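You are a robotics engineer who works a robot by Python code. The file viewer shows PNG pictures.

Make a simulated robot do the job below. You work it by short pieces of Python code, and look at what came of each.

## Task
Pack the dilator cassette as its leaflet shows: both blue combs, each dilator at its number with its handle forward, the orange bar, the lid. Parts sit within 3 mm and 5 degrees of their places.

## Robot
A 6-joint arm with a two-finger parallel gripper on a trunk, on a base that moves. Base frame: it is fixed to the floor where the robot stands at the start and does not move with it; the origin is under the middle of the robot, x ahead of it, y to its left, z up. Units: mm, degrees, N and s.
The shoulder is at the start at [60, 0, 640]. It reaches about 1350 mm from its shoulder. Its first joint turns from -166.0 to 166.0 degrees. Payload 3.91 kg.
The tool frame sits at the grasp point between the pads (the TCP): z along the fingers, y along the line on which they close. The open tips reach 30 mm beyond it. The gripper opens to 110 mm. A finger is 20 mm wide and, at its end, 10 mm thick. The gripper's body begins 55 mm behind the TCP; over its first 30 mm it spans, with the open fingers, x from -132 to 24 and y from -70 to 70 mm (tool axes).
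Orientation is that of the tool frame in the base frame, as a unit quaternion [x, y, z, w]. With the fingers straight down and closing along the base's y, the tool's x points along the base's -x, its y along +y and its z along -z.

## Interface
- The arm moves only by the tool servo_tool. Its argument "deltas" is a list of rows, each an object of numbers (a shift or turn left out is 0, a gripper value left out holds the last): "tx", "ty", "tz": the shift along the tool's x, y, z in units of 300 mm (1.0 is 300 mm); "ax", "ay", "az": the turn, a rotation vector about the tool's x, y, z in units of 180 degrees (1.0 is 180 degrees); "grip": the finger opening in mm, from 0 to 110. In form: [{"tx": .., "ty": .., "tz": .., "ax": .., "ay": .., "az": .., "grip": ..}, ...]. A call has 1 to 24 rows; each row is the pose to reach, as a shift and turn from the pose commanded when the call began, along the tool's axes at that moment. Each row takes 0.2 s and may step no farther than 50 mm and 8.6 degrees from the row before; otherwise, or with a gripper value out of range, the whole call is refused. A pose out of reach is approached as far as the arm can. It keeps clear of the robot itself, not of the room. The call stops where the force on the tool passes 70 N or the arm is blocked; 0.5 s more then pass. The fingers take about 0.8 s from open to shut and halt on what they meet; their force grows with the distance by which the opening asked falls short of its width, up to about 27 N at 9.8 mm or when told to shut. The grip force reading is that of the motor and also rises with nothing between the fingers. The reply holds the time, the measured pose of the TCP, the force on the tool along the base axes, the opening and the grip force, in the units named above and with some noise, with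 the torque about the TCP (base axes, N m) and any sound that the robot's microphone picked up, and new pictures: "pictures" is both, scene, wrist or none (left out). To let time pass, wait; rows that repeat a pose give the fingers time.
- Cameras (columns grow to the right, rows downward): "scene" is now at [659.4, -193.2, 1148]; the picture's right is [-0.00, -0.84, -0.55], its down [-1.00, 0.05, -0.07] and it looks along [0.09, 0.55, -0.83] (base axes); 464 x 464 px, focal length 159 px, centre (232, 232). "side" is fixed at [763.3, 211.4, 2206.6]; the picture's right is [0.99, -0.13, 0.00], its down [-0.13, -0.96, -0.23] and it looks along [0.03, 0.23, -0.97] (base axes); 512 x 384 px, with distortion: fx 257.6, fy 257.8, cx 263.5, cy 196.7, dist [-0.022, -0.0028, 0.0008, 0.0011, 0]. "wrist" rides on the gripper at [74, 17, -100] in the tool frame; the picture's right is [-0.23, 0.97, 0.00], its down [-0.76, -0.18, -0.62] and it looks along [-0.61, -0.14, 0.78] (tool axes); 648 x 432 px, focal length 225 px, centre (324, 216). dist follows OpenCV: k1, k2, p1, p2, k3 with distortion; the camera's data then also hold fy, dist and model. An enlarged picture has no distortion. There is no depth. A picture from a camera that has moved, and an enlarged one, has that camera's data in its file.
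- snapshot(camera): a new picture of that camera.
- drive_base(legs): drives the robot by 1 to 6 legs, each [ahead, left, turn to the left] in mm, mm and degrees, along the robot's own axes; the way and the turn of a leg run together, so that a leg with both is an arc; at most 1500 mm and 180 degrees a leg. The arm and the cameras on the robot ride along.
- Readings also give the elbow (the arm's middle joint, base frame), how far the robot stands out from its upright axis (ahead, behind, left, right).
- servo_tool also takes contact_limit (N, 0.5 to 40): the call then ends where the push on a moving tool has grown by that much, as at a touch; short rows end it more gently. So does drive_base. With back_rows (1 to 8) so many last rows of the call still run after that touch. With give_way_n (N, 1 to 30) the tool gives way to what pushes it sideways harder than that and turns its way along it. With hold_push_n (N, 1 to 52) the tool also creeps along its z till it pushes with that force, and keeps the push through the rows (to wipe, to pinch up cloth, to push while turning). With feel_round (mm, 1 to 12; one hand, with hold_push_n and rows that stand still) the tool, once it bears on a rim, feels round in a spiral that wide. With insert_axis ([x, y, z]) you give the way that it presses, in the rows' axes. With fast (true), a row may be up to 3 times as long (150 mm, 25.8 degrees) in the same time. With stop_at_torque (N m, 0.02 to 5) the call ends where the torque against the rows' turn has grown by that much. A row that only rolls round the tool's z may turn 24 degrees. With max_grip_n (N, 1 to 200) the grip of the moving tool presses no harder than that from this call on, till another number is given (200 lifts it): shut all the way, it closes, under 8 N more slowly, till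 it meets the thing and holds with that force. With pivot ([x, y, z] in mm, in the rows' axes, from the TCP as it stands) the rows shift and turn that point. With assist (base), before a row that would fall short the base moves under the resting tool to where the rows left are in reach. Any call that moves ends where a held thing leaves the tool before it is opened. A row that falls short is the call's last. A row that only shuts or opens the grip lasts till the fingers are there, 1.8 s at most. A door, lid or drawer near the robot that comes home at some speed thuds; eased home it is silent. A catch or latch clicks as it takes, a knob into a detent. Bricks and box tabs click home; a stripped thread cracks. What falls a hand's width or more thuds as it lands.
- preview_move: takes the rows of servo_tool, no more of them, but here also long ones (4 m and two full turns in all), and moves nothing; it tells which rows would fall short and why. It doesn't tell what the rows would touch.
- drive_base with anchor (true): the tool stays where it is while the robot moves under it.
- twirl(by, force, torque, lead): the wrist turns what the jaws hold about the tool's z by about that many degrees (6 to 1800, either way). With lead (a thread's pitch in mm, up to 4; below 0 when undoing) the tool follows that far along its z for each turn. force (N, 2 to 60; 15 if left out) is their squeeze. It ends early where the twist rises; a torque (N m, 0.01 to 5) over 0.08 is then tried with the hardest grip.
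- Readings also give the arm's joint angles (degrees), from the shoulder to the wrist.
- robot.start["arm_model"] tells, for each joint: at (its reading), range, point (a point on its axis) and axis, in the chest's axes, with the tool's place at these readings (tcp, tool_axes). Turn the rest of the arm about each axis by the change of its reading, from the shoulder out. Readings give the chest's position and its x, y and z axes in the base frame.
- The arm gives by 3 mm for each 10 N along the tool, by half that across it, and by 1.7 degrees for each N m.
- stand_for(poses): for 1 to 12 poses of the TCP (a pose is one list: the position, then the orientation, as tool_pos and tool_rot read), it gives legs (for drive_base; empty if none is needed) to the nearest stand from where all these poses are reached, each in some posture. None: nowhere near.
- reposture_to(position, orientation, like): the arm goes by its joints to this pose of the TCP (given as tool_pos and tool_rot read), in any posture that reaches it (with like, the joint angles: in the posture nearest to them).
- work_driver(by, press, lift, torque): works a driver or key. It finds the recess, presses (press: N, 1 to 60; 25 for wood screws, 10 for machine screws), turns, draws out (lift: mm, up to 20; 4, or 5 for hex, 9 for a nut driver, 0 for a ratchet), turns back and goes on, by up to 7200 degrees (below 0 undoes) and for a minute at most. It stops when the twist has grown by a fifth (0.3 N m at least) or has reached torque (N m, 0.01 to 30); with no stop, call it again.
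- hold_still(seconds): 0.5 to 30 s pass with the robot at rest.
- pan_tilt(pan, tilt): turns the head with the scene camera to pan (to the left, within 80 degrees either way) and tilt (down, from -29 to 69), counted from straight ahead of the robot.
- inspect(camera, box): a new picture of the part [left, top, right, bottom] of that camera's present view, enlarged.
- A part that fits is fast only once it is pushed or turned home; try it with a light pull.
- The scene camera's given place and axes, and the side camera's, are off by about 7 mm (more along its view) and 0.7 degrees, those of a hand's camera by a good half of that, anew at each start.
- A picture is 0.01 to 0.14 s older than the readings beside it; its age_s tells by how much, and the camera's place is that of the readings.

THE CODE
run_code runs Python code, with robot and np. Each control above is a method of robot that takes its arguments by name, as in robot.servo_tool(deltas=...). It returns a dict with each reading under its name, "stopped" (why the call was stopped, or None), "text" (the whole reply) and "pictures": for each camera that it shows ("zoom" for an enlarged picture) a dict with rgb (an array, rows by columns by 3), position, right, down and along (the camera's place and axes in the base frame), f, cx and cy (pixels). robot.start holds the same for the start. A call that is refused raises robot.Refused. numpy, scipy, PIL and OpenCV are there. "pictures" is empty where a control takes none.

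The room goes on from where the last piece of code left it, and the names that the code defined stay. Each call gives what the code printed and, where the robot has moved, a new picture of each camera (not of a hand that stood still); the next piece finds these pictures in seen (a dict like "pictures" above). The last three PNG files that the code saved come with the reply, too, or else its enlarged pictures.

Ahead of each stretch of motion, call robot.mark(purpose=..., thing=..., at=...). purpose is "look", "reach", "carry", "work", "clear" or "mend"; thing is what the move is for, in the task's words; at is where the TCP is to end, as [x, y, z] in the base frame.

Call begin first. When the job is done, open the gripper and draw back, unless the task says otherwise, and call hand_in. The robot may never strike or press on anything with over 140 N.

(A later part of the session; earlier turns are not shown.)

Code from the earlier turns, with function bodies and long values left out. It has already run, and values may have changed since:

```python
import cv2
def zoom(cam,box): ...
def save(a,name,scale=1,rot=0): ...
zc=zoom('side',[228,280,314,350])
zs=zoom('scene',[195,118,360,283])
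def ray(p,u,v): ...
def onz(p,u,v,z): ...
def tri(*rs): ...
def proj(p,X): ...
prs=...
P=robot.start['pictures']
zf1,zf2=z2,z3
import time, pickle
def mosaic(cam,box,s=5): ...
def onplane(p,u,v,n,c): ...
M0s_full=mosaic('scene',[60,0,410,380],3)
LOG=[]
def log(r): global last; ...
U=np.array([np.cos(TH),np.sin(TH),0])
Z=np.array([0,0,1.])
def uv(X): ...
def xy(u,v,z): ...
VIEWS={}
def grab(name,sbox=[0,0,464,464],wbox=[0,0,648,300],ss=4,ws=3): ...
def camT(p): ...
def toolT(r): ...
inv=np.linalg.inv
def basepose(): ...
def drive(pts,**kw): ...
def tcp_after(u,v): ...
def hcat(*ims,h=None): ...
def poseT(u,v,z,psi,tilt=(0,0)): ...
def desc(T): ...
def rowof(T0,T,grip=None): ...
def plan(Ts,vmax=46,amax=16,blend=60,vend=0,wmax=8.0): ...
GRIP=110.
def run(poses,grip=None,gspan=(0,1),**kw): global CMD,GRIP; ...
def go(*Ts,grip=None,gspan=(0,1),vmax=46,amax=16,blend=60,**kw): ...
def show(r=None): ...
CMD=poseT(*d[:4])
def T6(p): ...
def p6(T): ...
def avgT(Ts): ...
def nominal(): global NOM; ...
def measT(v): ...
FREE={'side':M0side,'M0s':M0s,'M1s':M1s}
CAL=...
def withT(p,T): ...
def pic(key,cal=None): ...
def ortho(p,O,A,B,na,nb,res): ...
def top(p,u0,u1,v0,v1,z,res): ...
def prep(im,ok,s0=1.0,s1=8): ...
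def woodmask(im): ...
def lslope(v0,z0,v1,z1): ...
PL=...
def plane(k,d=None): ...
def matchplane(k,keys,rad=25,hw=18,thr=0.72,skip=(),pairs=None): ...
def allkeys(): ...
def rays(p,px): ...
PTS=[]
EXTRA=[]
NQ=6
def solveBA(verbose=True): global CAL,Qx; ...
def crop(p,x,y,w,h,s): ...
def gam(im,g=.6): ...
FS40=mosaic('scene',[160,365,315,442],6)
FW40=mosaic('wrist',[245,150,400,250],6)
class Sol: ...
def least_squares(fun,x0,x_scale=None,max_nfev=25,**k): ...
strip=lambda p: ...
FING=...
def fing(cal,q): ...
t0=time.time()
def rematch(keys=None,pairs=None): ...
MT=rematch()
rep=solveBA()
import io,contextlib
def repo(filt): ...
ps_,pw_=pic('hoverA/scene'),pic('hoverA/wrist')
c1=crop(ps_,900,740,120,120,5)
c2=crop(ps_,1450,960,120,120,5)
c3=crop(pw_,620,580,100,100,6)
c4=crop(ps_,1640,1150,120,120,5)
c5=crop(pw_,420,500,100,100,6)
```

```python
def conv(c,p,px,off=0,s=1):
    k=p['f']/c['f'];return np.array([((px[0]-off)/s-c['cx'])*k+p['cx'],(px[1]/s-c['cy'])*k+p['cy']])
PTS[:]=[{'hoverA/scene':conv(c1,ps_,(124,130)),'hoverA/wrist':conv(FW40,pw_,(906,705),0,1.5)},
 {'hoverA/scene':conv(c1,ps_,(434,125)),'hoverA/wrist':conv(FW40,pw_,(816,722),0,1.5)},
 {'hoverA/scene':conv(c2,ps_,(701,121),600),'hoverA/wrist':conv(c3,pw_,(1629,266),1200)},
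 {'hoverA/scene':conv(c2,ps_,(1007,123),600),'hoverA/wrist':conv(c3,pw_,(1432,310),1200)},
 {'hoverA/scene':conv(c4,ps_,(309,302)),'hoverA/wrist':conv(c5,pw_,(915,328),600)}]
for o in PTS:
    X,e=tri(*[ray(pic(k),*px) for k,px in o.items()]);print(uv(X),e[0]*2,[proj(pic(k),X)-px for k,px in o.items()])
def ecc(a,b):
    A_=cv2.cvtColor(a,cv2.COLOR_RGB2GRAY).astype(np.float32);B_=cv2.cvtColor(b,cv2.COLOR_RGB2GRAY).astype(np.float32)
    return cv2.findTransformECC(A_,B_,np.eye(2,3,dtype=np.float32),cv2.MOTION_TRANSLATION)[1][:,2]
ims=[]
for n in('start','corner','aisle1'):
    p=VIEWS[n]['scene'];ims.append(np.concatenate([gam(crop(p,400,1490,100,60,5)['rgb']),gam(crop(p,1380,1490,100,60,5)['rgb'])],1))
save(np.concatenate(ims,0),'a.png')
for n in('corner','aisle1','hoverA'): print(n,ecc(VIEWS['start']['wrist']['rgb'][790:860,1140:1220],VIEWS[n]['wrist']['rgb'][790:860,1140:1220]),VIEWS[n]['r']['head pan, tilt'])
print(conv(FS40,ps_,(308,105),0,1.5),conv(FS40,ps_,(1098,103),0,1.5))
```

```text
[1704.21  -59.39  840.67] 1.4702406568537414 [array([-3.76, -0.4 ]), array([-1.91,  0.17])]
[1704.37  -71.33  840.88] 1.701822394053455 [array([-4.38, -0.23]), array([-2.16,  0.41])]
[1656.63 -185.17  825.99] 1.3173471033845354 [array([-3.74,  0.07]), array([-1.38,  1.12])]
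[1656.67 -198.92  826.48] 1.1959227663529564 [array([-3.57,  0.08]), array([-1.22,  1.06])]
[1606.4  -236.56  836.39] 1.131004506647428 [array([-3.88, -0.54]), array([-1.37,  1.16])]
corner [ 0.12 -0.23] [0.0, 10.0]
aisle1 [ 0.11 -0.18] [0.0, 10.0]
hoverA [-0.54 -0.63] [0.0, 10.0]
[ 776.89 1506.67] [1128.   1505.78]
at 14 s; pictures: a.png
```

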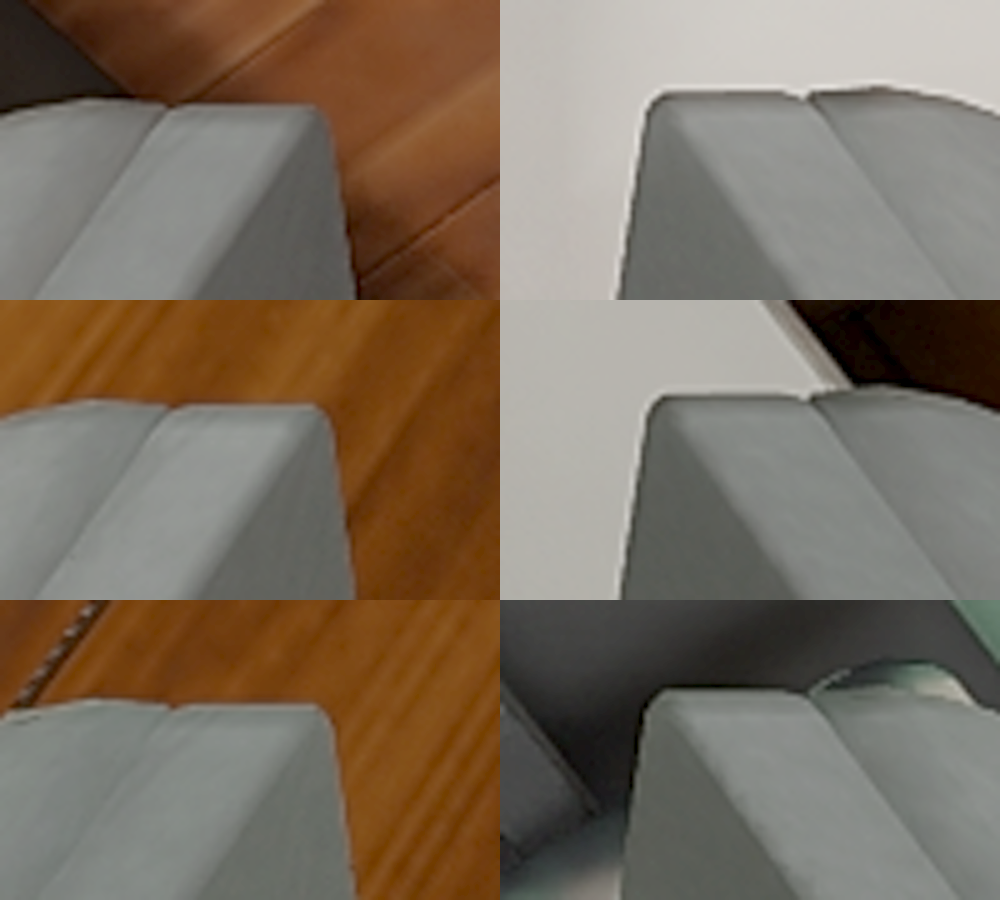

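```python
CAL['D']={}
def pic(key,cal=None):
    cal=cal or CAL
    if key=='M0sf': return withT(M0s_full,cal['F']['M0s'])
    if key in FREE: return withT(FREE[key],cal['F'][key])
    n,c=key.split('/')
    if n not in cal['T']: cal['T'][n]=measT(VIEWS[n])
    return withT(VIEWS[n][c],cal['T'][n]@mount(n,c,cal))
def mount(n,c,cal=None):
    cal=cal or CAL
    return (cal['D'].get(n,np.eye(4)) if c=='scene' else np.eye(4))@cal['X'][c]
s4=strip(VIEWS['start']['scene'])
FING=[('hoverA',)+f[:5]+(np.array(f[5])/1.5,) for f in FING]+[('start','scene',s4,110.1,-1,1,np.array([465.4,1510.8])),('start','scene',s4,110.1,-1,-1,np.array([1409.6,1508.4]))]
def fing(cal,q):
    R=[]
    for n,c,p,o,sx,sy,px in FING:
        X=np.array([sx*(9.5+q[0]),sy*(o/2+q[1]*.3),30+q[2]*.05])
        e=proj(withT(p,mount(n,c,cal)),X)-px
        near=(sx<0)==(c=='scene')
        R.append(e/[1,1 if near else 4])
    return np.concatenate(R)
EXTRA[:]=[fing]
FREE.pop('M1s',None)
def allkeys(): return ['side','M0s','M0sf']+[n+'/'+c for n,v in VIEWS.items() for c in('scene','wrist') if c in v]
def solveBA(verbose=True,names=None):
    global CAL,Qx
    names=names or list(VIEWS);fr=list(FREE);pls=[k for k in PL if any(m['k']==k for m in MT)]
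    dn=[n for n in names if n not in('start','corner','aisle1')]
    T0={n:measT(VIEWS[n]) for n in names};F0={n:camT(FREE[n]) for n in fr}
    def unpack(x):
        i=0;cal={'X':{},'T':{},'F':{},'D':{}}
        for c in('scene','wrist'): cal['X'][c]=NOM[c]@T6(x[i:i+6]);i+=6
        for n in names: cal['T'][n]=T0[n]@T6(x[i:i+6]);i+=6
        for n in fr: cal['F'][n]=F0[n]@T6(x[i:i+6]);i+=6
        for n in dn: cal['D'][n]=T6(x[i:i+6]);i+=6
        pd={}
        for k in pls: pd[k]=x[i:i+3];i+=3
        return cal,pd,x[i:]
    sig=np.r_[[6,6,9,.6,.6,.6],[4,4,6,.4,.4,.4],[.7,.7,.7,.08,.08,.08]*len(names),[8,8,14,.7,.7,.7]*len(fr),[1,1,1,.07,.07,.07]*len(dn),np.concatenate([[1,.02,.02] if k=='floor' else [30,4,4] if 'leaf' in k else [20,.03,.03] for k in pls]),[3]*NQ]
    def fun(x,rep=False):
        cal,pd,q=unpack(x);R=[x/sig];cache={}
        def gp(k):
            if k not in cache: cache[k]=pic(k,cal)
            return cache[k]
        PP={k:plane(k,pd[k]) for k in pls}
        for m in MT:
            O,A,B,N=PP[m['k']];Xs=[]
            for key,px in((m['a'],m['pa']),(m['b'],m['pb'])):
                p=gp(key);d=rays(p,px);Xs.append(p['position']+d*(((O-p['position'])@N)/(d@N))[:,None])
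            e=Xs[0]-Xs[1];e=np.stack([e@A,e@B],1)
            s=.8 if m['k']=='floor' else .25 if 'side' in(m['a'],m['b']) else .15
            s*=max(1,np.sqrt(len(e)/20))
            if rep: print(m['k'],m['a'],m['b'],len(e),e.mean(0),e.std(0))
            e=(e/s).ravel();R.append(e/(1+e*e/4)**.25)
        for o in PTS:
            X=tri(*[ray(gp(k),*px) for k,px in o.items()])[0]
            e=np.concatenate([proj(gp(k),X)-px for k,px in o.items()]);R.append(e/.6)
            if rep: print('pt',uv(X),e)
        for f in EXTRA:
            e=f(cal,q);R.append(e)
            if rep: print('extra',e)
        return np.concatenate(R)
    x0=np.concatenate([p6(inv(NOM[c])@CAL['X'][c]) for c in('scene','wrist')]+[p6(inv(T0[n])@CAL['T'].get(n,T0[n])) for n in names]+[p6(inv(F0[n])@CAL['F'][n]) for n in fr]+[p6(CAL['D'].get(n,np.eye(4))) for n in dn]+[PL[k]['d'] for k in pls]+[np.zeros(NQ)])
    s=least_squares(fun,x0,x_scale=sig,max_nfev=15)
    CAL,pd,Qx=unpack(s.x)
    for k in pls: PL[k]['d']=pd[k]
    sd=np.sqrt(np.diag(inv(s.jac.T@s.jac)))
    if verbose:
        print('cost',s.cost,len(s.fun))
        for i,n in enumerate(['scene','wrist']+names+fr+['D '+n for n in dn]): print(n,s.x[6*i:6*i+6],'+-',sd[6*i:6*i+6])
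        print({k:round(uv(plane(k)[0])[2],2) for k in pls})
        print('q',Qx,'Xs',CAL['X']['scene'][:3,3],'Xw',CAL['X']['wrist'][:3,3])
    return lambda:fun(s.x,True)
rep=solveBA();repo(['pt','extra','hoverA'])
save(np.concatenate([top(pic(k),1450,1720,-90,-40,841,.2) for k in('hoverA/scene','hoverA/wrist','side','aisle1/scene')],0),'a.png')
```

```text
cost 276.9045875622801 3578
scene [-1.77  3.06 -3.2   0.55  0.19 -0.09] +- [0.1  0.09 0.19 0.04 0.04 0.04]
wrist [ 1.67  0.14  0.67  0.02 -0.09  0.03] +- [0.11 0.17 0.16 0.04 0.03 0.04]
start [-0.27  0.29 -0.16  0.01  0.03  0.01] +- [0.51 0.49 0.4  0.03 0.04 0.04]
corner [ 0.09 -0.55 -0.25  0.01 -0.   -0.  ] +- [0.41 0.42 0.36 0.03 0.04 0.04]
aisle1 [-0.16  0.08  0.22  0.04 -0.   -0.03] +- [0.38 0.39 0.35 0.03 0.04 0.04]
hoverA [ 0.16 -0.6   0.55  0.01 -0.03 -0.03] +- [0.55 0.56 0.41 0.04 0.04 0.04]
side [ 0.29  2.85  2.21 -0.23 -0.29 -0.12] +- [0.54 0.54 0.79 0.02 0.02 0.03]
M0s [-1.33  3.01 -4.61  0.53  0.2  -0.08] +- [0.43 0.49 0.48 0.02 0.02 0.03]
D hoverA [ 0.44  1.57 -0.01 -0.01  0.    0.01] +- [0.15 0.06 0.1  0.01 0.01 0.01]
{'floor': np.float64(-0.59), 'leaf1': np.float64(811.92), 'leaf2': np.float64(812.35), 'lid': np.float64(832.12), 'mat': np.float64(825.99), 'cas': np.float64(827.02)}
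q [0.01 2.7  0.43 0.   0.   0.  ] Xs [-89.64   1.8  -32.57] Xw [  74.08   18.85 -100.13]
floor side hoverA/scene 50 [-0.03 -0.23] [0.39 0.68]
floor side hoverA/wrist 33 [0.07 0.14] [0.2  0.45]
floor corner/scene hoverA/scene 26 [-0.08 -0.07] [0.31 0.62]
floor corner/wrist hoverA/scene 8 [-0.01 -1.09] [0.15 1.48]
floor corner/wrist hoverA/wrist 14 [0.03 0.34] [0.25 0.32]
floor aisle1/scene hoverA/scene 47 [0.09 0.13] [0.2  0.52]
floor aisle1/scene hoverA/wrist 20 [-0.13 -0.21] [0.32 0.25]
floor aisle1/wrist hoverA/wrist 21 [ 0.08 -0.01] [0.39 0.45]
floor hoverA/scene hoverA/wrist 29 [-0.02 -0.15] [0.31 0.68]
mat side hoverA/scene 8 [-0.07 -0.08] [0.06 0.02]
mat aisle1/scene hoverA/scene 8 [0.03 0.03] [0.06 0.01]
pt [1703.49  -59.22  841.2 ] [ 0.24  0.03  0.12 -0.01]
pt [1703.73  -71.11  841.25] [-0.31 -0.02 -0.15  0.03]
pt [1656.31 -185.05  825.94] [-0.03  0.   -0.01  0.01]
pt [1656.37 -198.82  826.42] [ 0.18 -0.    0.06 -0.05]
pt [1606.2  -236.27  836.57] [ 0.1   0.01  0.04 -0.03]
extra [ 0.27  0.13 -0.42  0.24 -0.28 -0.13 -0.13  0.06  0.51 -0.19 -0.61 -0.23  0.11  0.34 -0.49  0.23 -0.55  0.04  0.36 -1.08 -0.25 -0.33 -0.57  0.14  0.65 -0.38]
at 14 s; pictures: a.png
```

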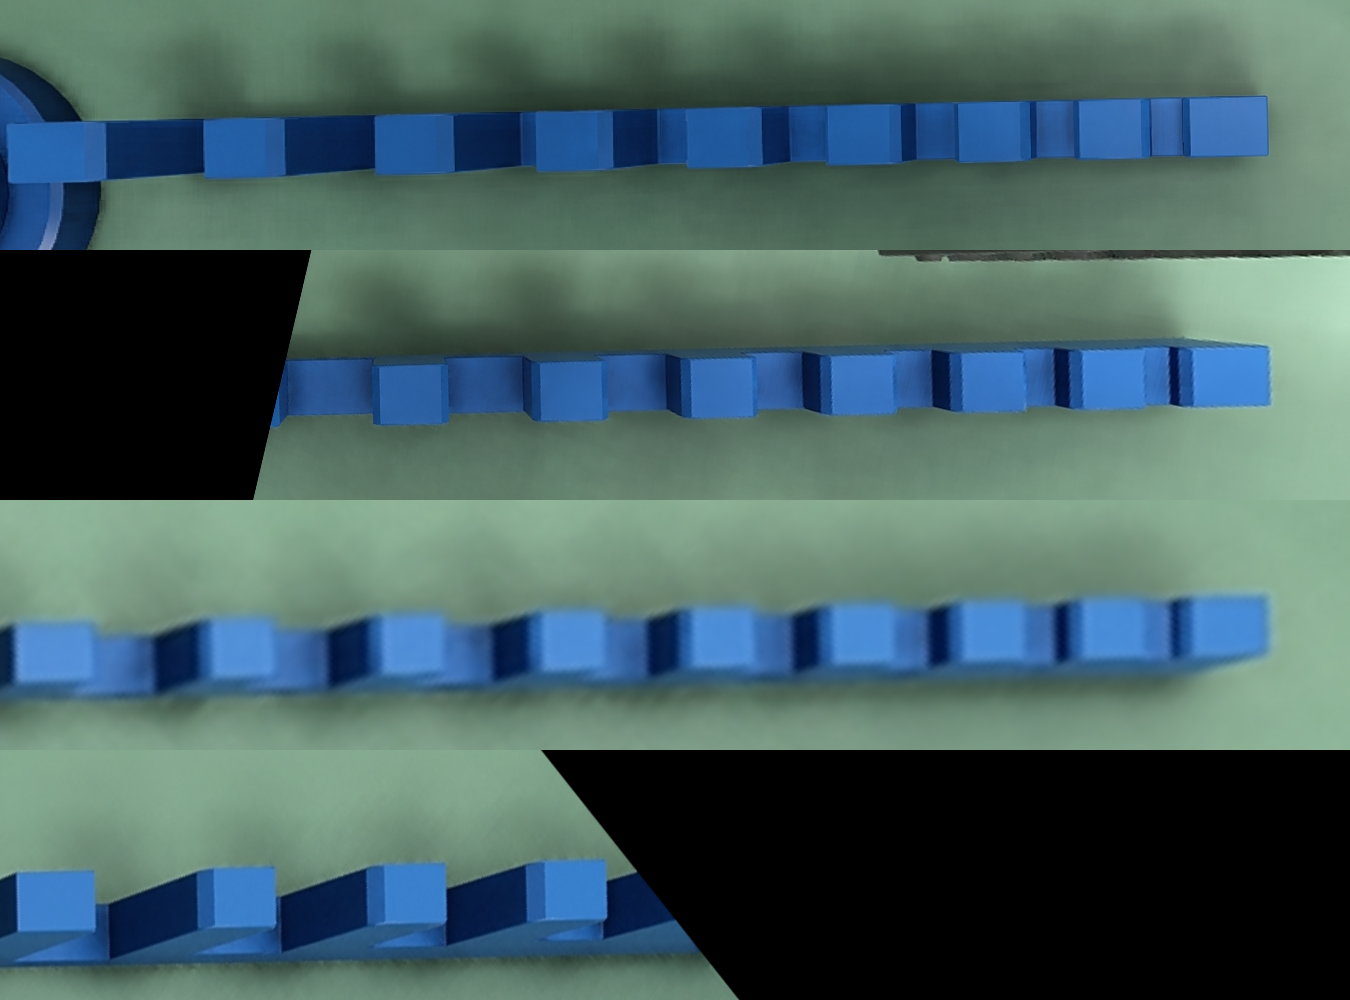

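```python
ps_=pic('hoverA/scene')
Xt=onz(ps_,774*2,357*2,841.3);print(uv(Xt))
print('table',uv(tri(ray(ps_,725*2,363*2),(Xt,Z))[0]),desc(CAL['T']['hoverA']))
m0=pic('M0s');sd_=pic('side');st=pic('start/scene')
zc2=withT(zc,CAL['F']['side']);zs2=withT(zs,CAL['F']['M0s'])
for k,(a,b) in prs.items():
    X,e=tri(ray(zc2,a[0]/2,a[1]/2),ray(zs2,b[0]/2,b[1]/2));print(k,uv(X),round(e[0],2))
save(np.concatenate([top(pic(k),410,690,-625,-410,867,.3) for k in('M0s','side')],1),'a.png')
```

```text
[1713.62 -178.62  841.3 ]
table [1714.15 -178.52  818.32] [1603.72  -62.75  935.04  180.07   -0.05    0.01]
FL [ 679.28 -428.92  861.63] 0.23
BL [ 678.74 -620.48  861.59] 0.09
FR [ 422.68 -429.3   862.31] 0.28
pinL [ 669.31 -532.96  860.36] 0.06
pinR [ 432.63 -531.88  857.94] 0.14
stripBL [ 668.14 -600.79  825.61] 0.22
stripBR [ 433.1  -600.94  826.78] 0.1
at 14 s; pictures: a.png
```

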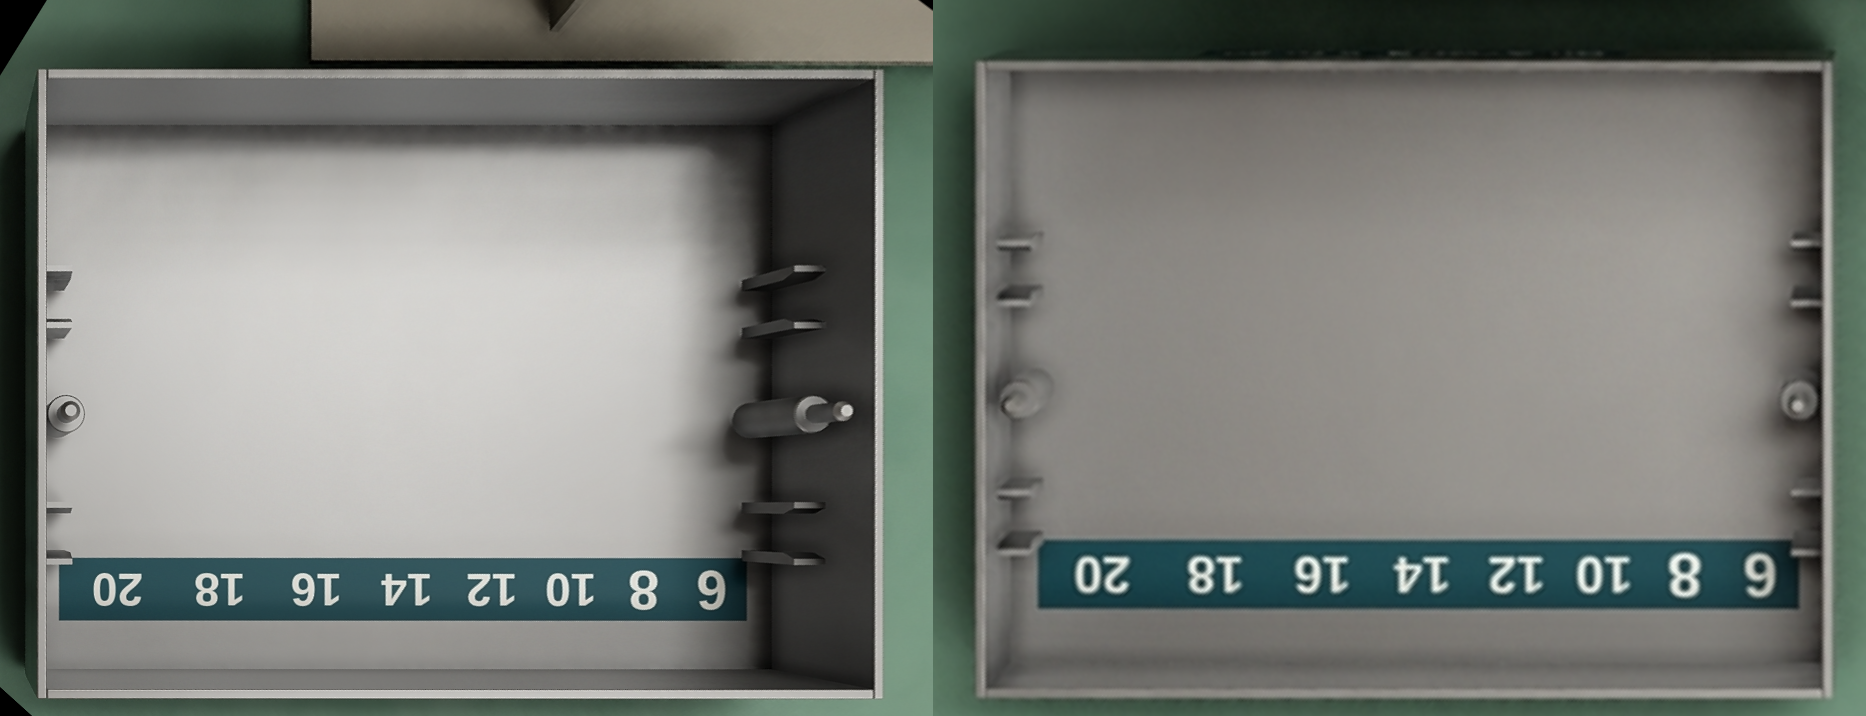

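```python
c1=crop(ps_,1430,630,420,120,4);save(gam(c1['rgb']),'a.png')
pa=pic('aisle1/scene');c2=crop(pa,130,260,220,220,4);save(gam(c2['rgb']),'b.png')
```

```text
at 14 s; pictures: a.png, b.png
```

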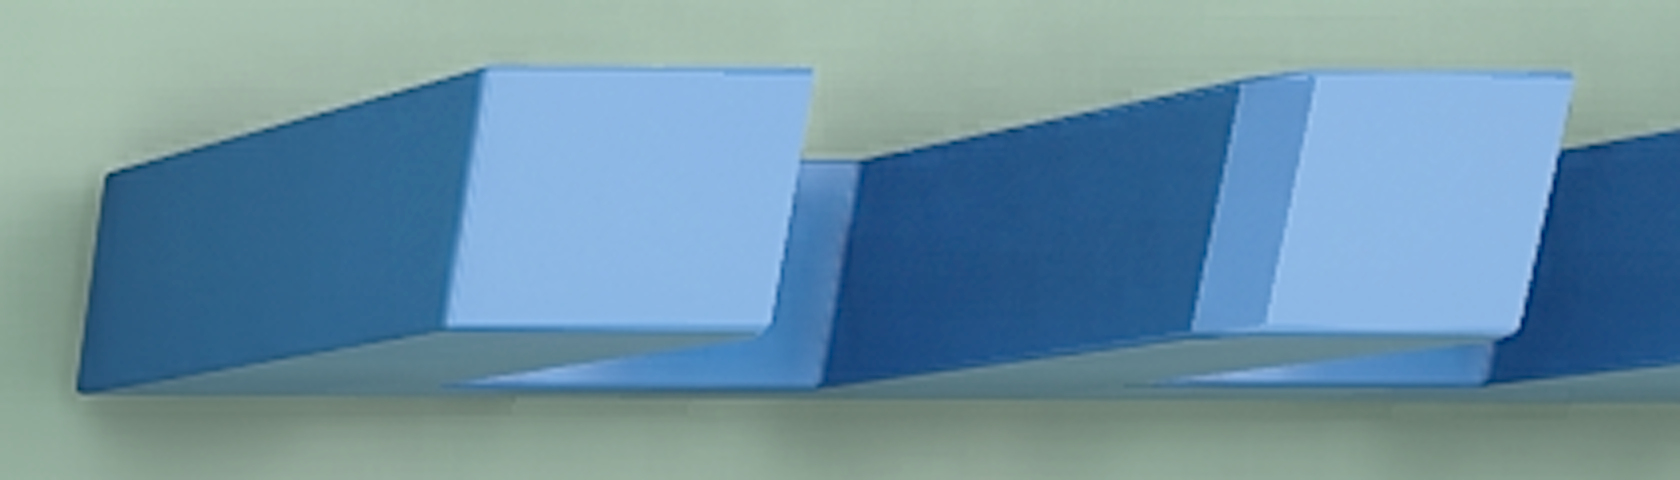

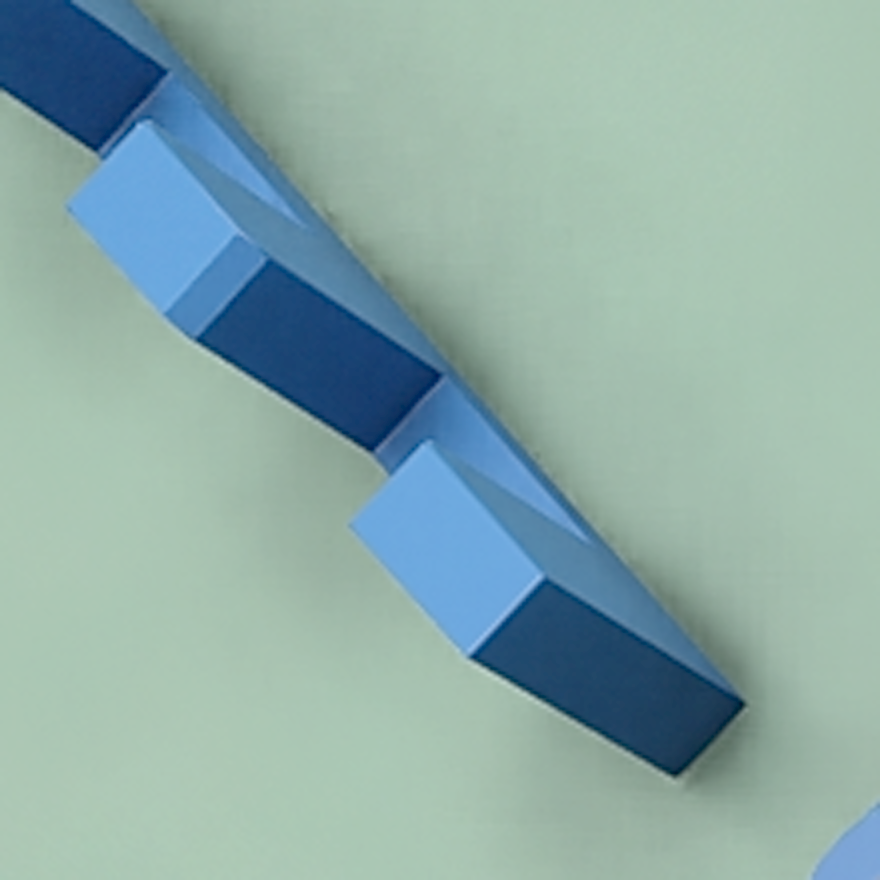

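```python
Xt=onz(c1,441,329,841.3);print(uv(Xt),uv(tri(ray(c1,77,393),(Xt,Z))[0]))
u0=uv(Xt)[0]
for px in[(818,388),(1192,333),(1266,331),(1488,386),(440,386),(757,331),(1505,333)]: print(uv(onplane(c1,*px,U,u0)))
Xt=onz(c2,543,574,841.3);print(uv(Xt),uv(tri(ray(c2,747,705),(Xt,Z))[0]))
c3=crop(m0,130,140,260,260,4);save(gam(c3['rgb']),'a.png')
c4=crop(m0,510,590,310,260,4);save(gam(c4['rgb'],.8),'b.png')
print('floor',uv(onplane(m0,103,462,U,676.6)),uv(onplane(m0,395,107,U,676.3)))
```

```text
[1713.94 -177.07  841.3 ] [1713.95 -177.07  819.89]
[1713.94 -215.42  823.08]
[1713.94 -213.55  841.07]
[1713.94 -216.31  841.71]
[1713.94 -250.2   824.8 ]
[1713.94 -194.36  823.24]
[1713.94 -192.49  841.12]
[1713.94 -228.19  841.44]
[1453.47  -76.44  841.3 ] [1453.44  -76.34  819.4 ]
floor [ 676.6  -433.4   826.37] [ 676.3  -618.49  825.64]
at 14 s; pictures: a.png, b.png
```

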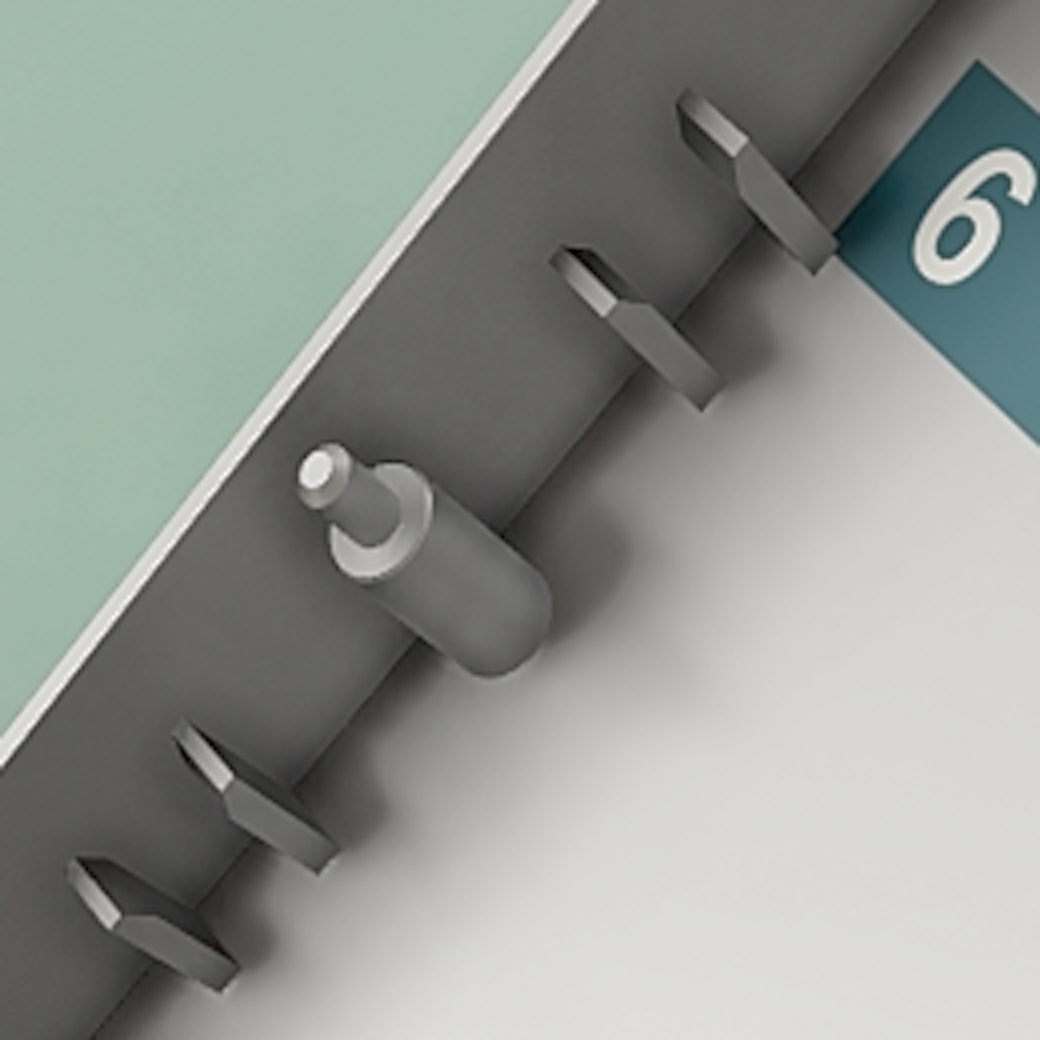

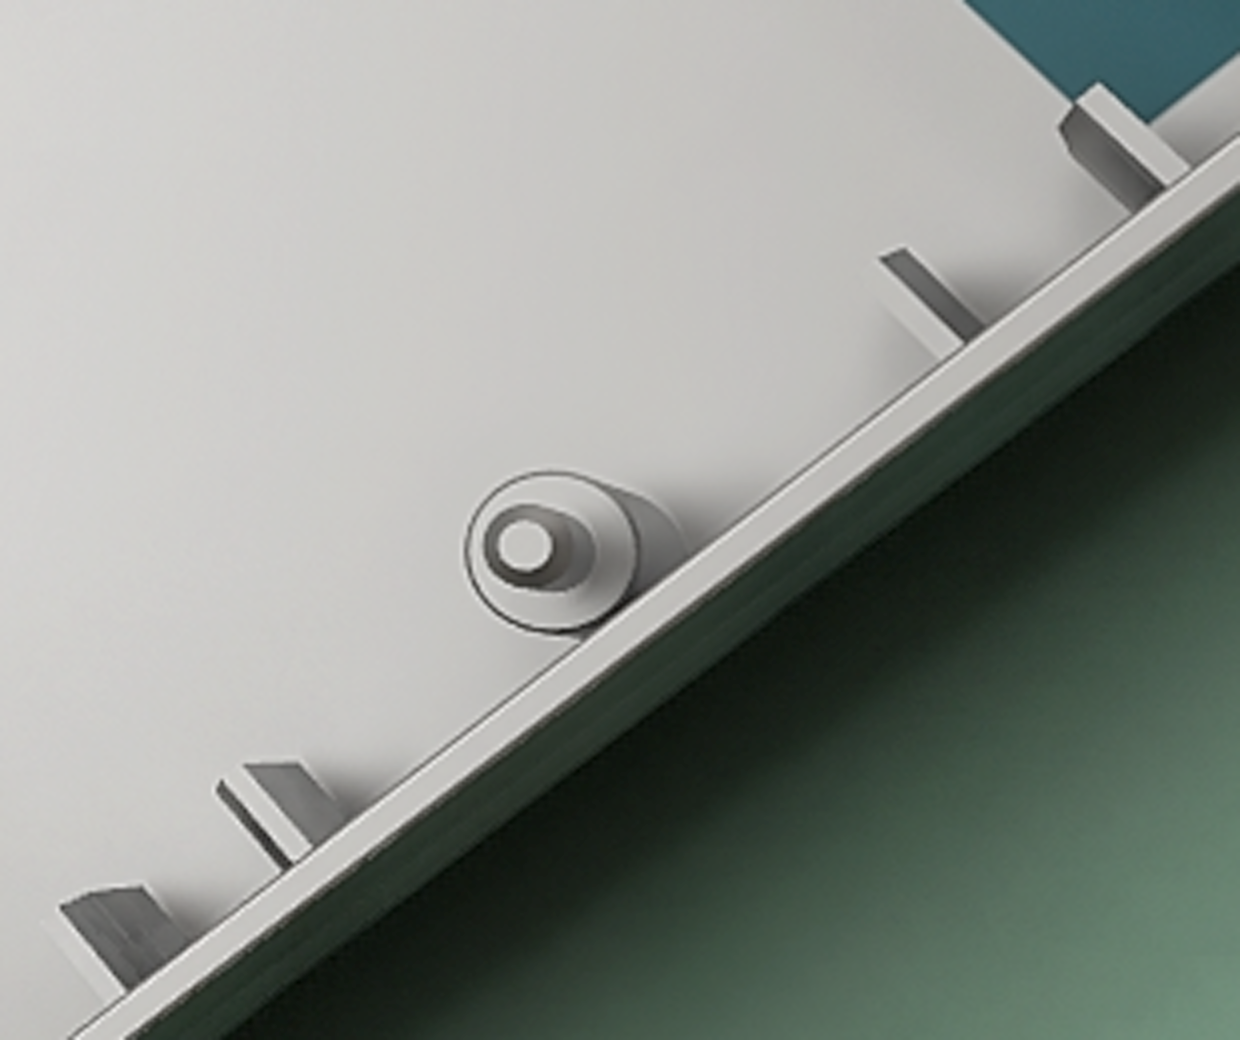

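```python
def grip(o,**kw):
    global GRIP
    r=log(robot.servo_tool(deltas=[{'grip':float(o)}],**kw));GRIP=o;LOG[-1]['cmd']=CMD.copy();return r
robot.mark(purpose='reach',thing='blue comb',at=list(xy(1594.8,-67.5,852.5)))
go(poseT(1594.1,-67.7,852.6,181.12),grip=28,vmax=30,amax=10);show()
g=grab('atA',sbox=[120,0,350,464],wbox=[220,0,440,270],ss=4,ws=3)
grip(0);show()
g=grab('gripA',sbox=[120,0,350,464],wbox=[220,0,440,270],ss=4,ws=3)
def toolpic(n,c): return withT(VIEWS[n][c],mount(n,c))
def ttop(p,x0,x1,y0,y1,z,res): # picture right = -x, down = -y (like the table view at psi 180)
    return ortho(p,np.array([x1,y1,z],float),np.array([-1.,0,0]),np.array([0,-1.,0]),int((x1-x0)/res),int((y1-y0)/res),res)[0]
save(np.concatenate([ttop(toolpic(n,c),-130,130,-20,20,11.3,.2) for n in('atA','gripA') for c in('scene','wrist')],0),'a.png')
```

```text
t 15.3 meas [1594.7   -67.18  852.    181.02   -0.22    0.07] cmd [1594.1   -67.7   852.6   181.12    0.      0.  ] F [-1.09  0.23 -0.2 ] M [-0.03 -0.04  0.03] open 28.0 0.1 J [-8.1, 26.2, 0.0, 78.0, -0.2, 75.8, -30.8]  
t 15.9 meas [1594.65  -67.4   851.9   181.28   -0.36    0.  ] cmd [1594.1   -67.7   852.6   181.12    0.      0.  ] F [-0.16  0.12  2.3 ] M [-0.    0.16 -0.05] open 11.7 27.8 J [-8.1, 26.2, 0.0, 78.0, -0.1, 75.8, -31.2]
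at 16 s; pictures: scene, wrist, side, a.png
```

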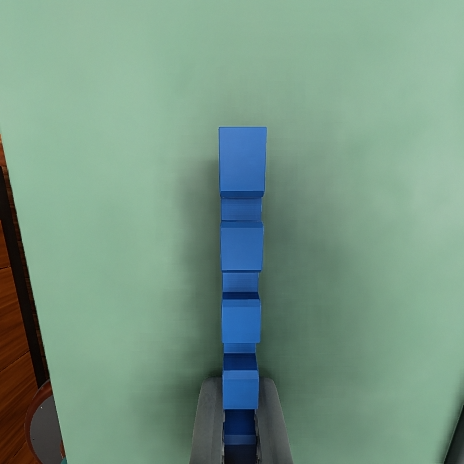

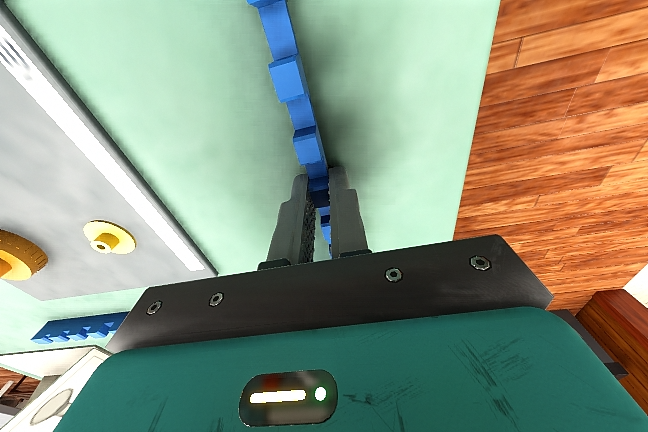

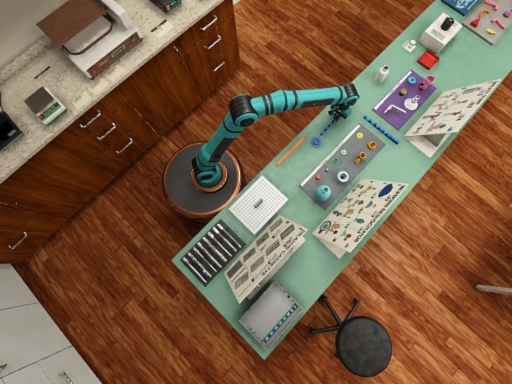

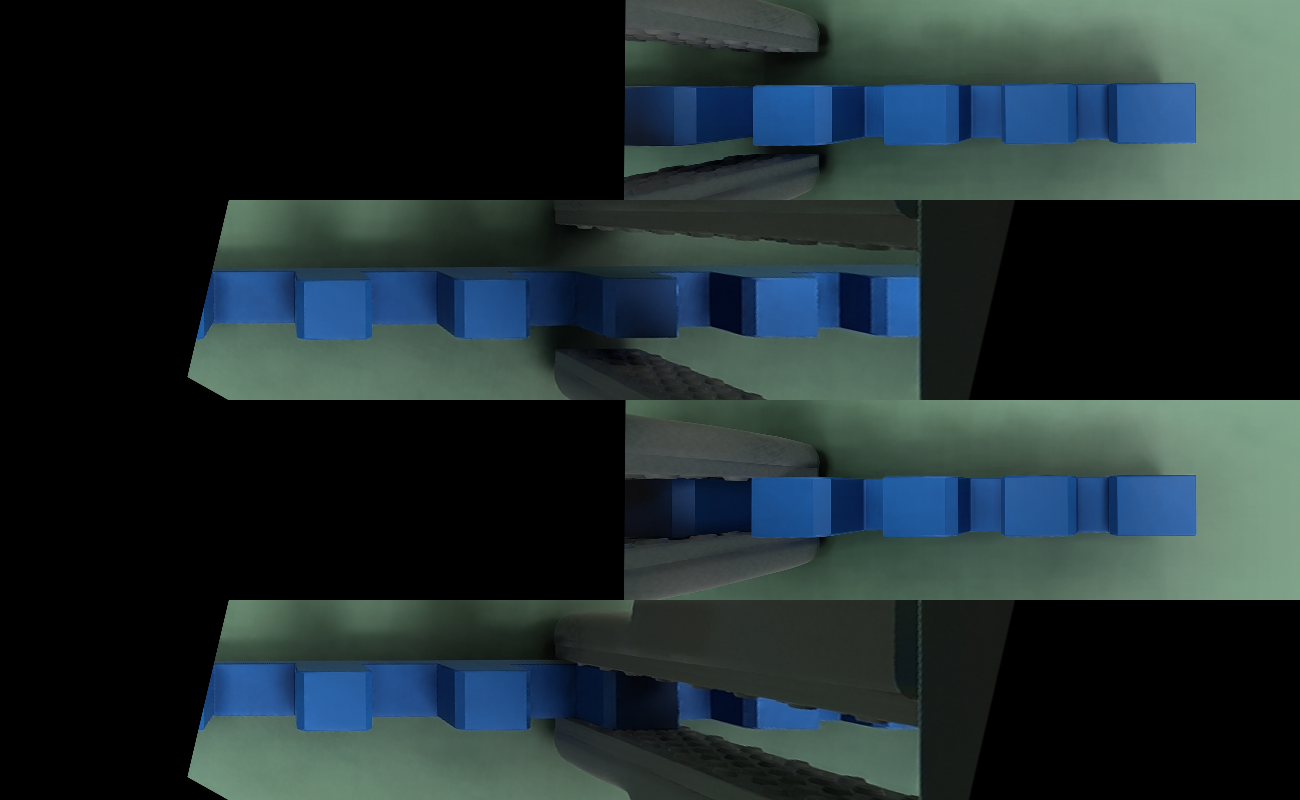

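```python
S0=withT(P['side'],CAL['F']['side']);S1=withT(P['scene'],CAL['F']['M0s'])
print('leaflet top',uv(tri(ray(S0,238.5,304),ray(S1,91.5,266))[0]),uv(tri(ray(S0,307.5,230),ray(S1,64,109))[0]))
b=uv(basepose()[0]);d=desc(CMD)
ps=plan([CMD,poseT(d[0],d[1],950,d[3]),poseT(b[0]+310,b[1]-250,1010,180)],blend=70)
print(len(ps),robot.preview_move(deltas=[rowof(CMD,T) for T in ps])['text'])
robot.mark(purpose='carry',thing='blue comb',at=list(xy(567,-571,859)))
run(ps);show();print(last['text'])
g=grab('carryA',sbox=[120,0,350,464],wbox=[220,0,440,270],ss=4,ws=3)
save(np.concatenate([ttop(toolpic(n,c),-130,130,-20,20,11.3,.2) for n in('gripA','carryA') for c in('scene','wrist')],0),'a.png')
```

```text
leaflet top [ 518.47 -366.42 1086.95] [ 937.11 -368.27 1084.29]
16 every row is in reach
t 19.7 meas [1122.85  144.95 1012.2   179.94    0.07   -0.15] cmd [1123.6   143.74 1010.    180.      0.      0.  ] F [ 0.45  0.41 -0.5 ] M [ 0.   -0.01  0.01] open 11.7 27.3 J [0.8, -25.2, 0.0, 117.9, -0.1, 87.3, -38.9]  
time: 19.7
tool_pos: [787.1, 813.8, 1012.2]
tool_rot: [-0.33, 0.944, -0.001, 0.001]
wrist_force: [0.1, 0.6, -0.5]
torque: [0.01, -0.01, 0.01]
opening: 11.7
grasp_force: 27.3
joint angles: [0.8, -25.2, 0.0, 117.9, -0.1, 87.3, -38.9]
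elbow: [241.4, 816.8, 1195.0]
joints allow a turn about the tool's z of: [210.0, -130.0]
robot x, y, heading: [390.2, 815.3, 0.8]
stands out: [515.0, 305.0, 305.0, 305.0]
chest position: [447.9, 816.1, 638.9]
chest axes: [[1.0, 0.0094, -0.0009], [-0.0094, 1.0, 0.0], [0.0009, 0.0, 1.0]]
head pan, tilt: [0.0, 10.0]
at 20 s; pictures: scene, wrist, side, a.png
```

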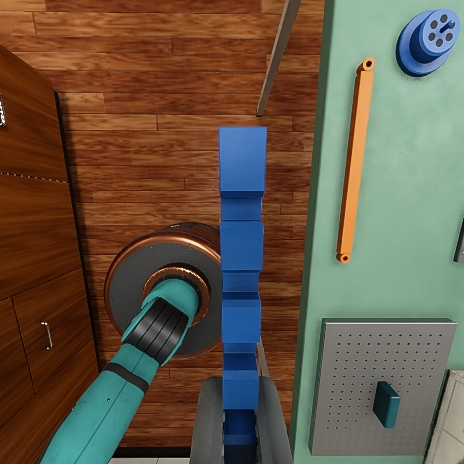

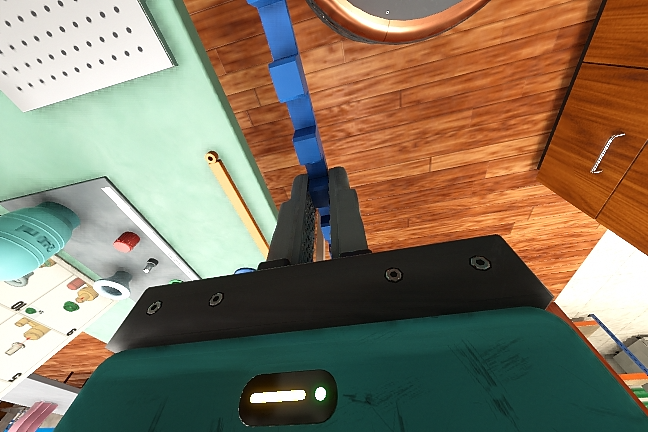

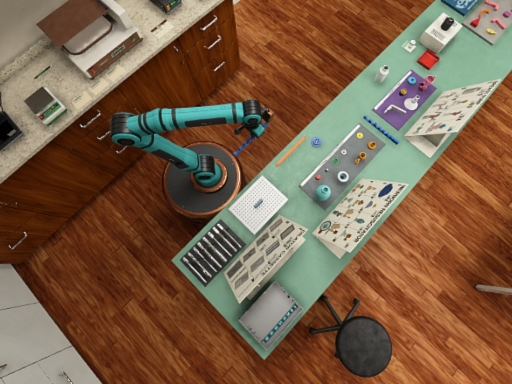

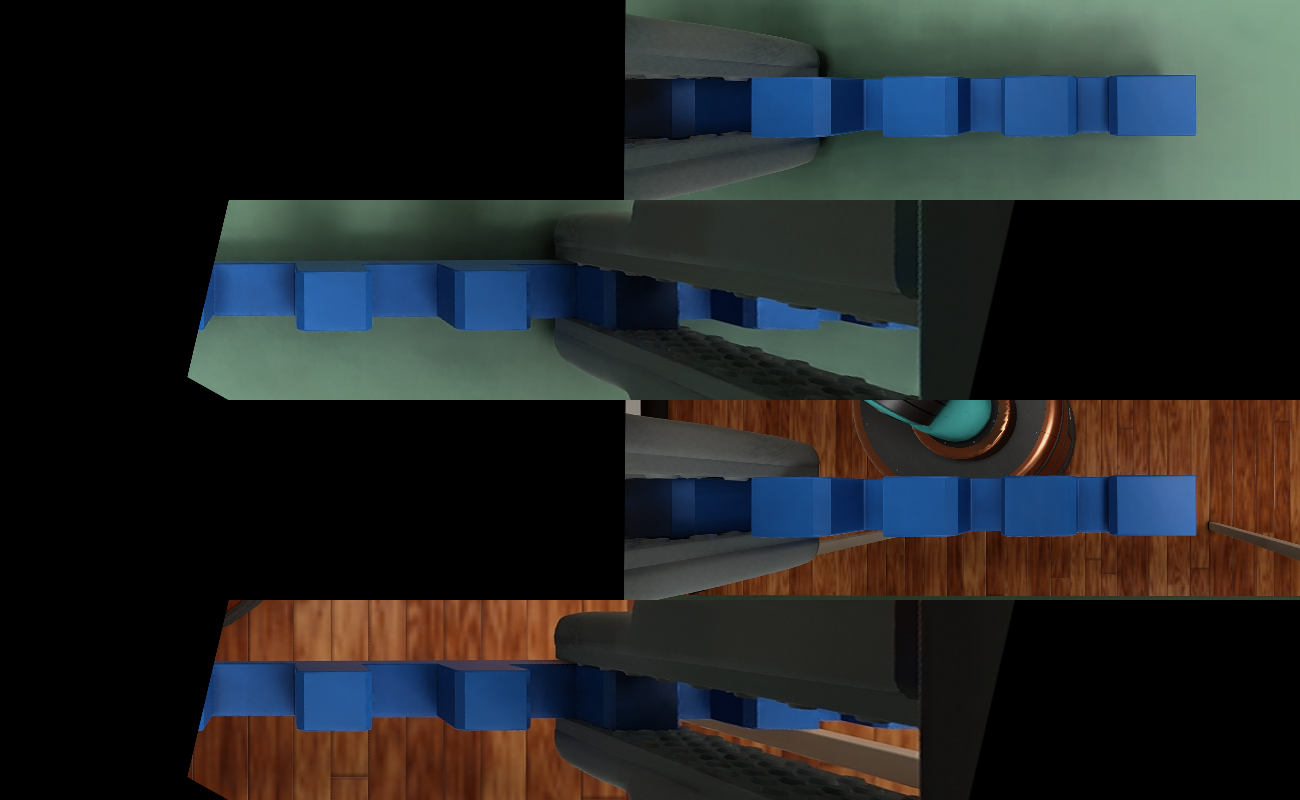

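```python
g=grab('carryA',wbox=[0,0,648,300])
def drive2(pts):
    global CMD
    Tb=lambda:T6(np.r_[last['robot x, y, heading'][:2],0,0,0,np.degrees(np.arctan2(last['chest axes'][0][1],last['chest axes'][0][0]))])
    B0=Tb();r=drive(pts);CMD=Tb()@inv(B0)@CMD
    print('base',uv(basepose()[0]),last['robot x, y, heading'][2],r['stopped']);return r
drive2([(60,385),(0,-300)]);show()
g=grab('E1')
save(g['scene']['rgb'],'a.png',0.5)
```

```text
base [   2.93 -291.9     0.  ] 0.9 None
t 27.2 meas [ 314.96 -539.45 1012.3   180.55   -0.04   -0.11] cmd [ 315.46 -538.73 1010.    180.58    0.      0.  ] F [ 0.31  0.39 -1.  ] M [ 0.01 -0.01 -0.01] open 11.7 26.8 J [0.8, -25.3, 0.0, 117.9, -0.1, 87.2, -38.8]
at 27 s; pictures: scene, wrist, side, a.png
```

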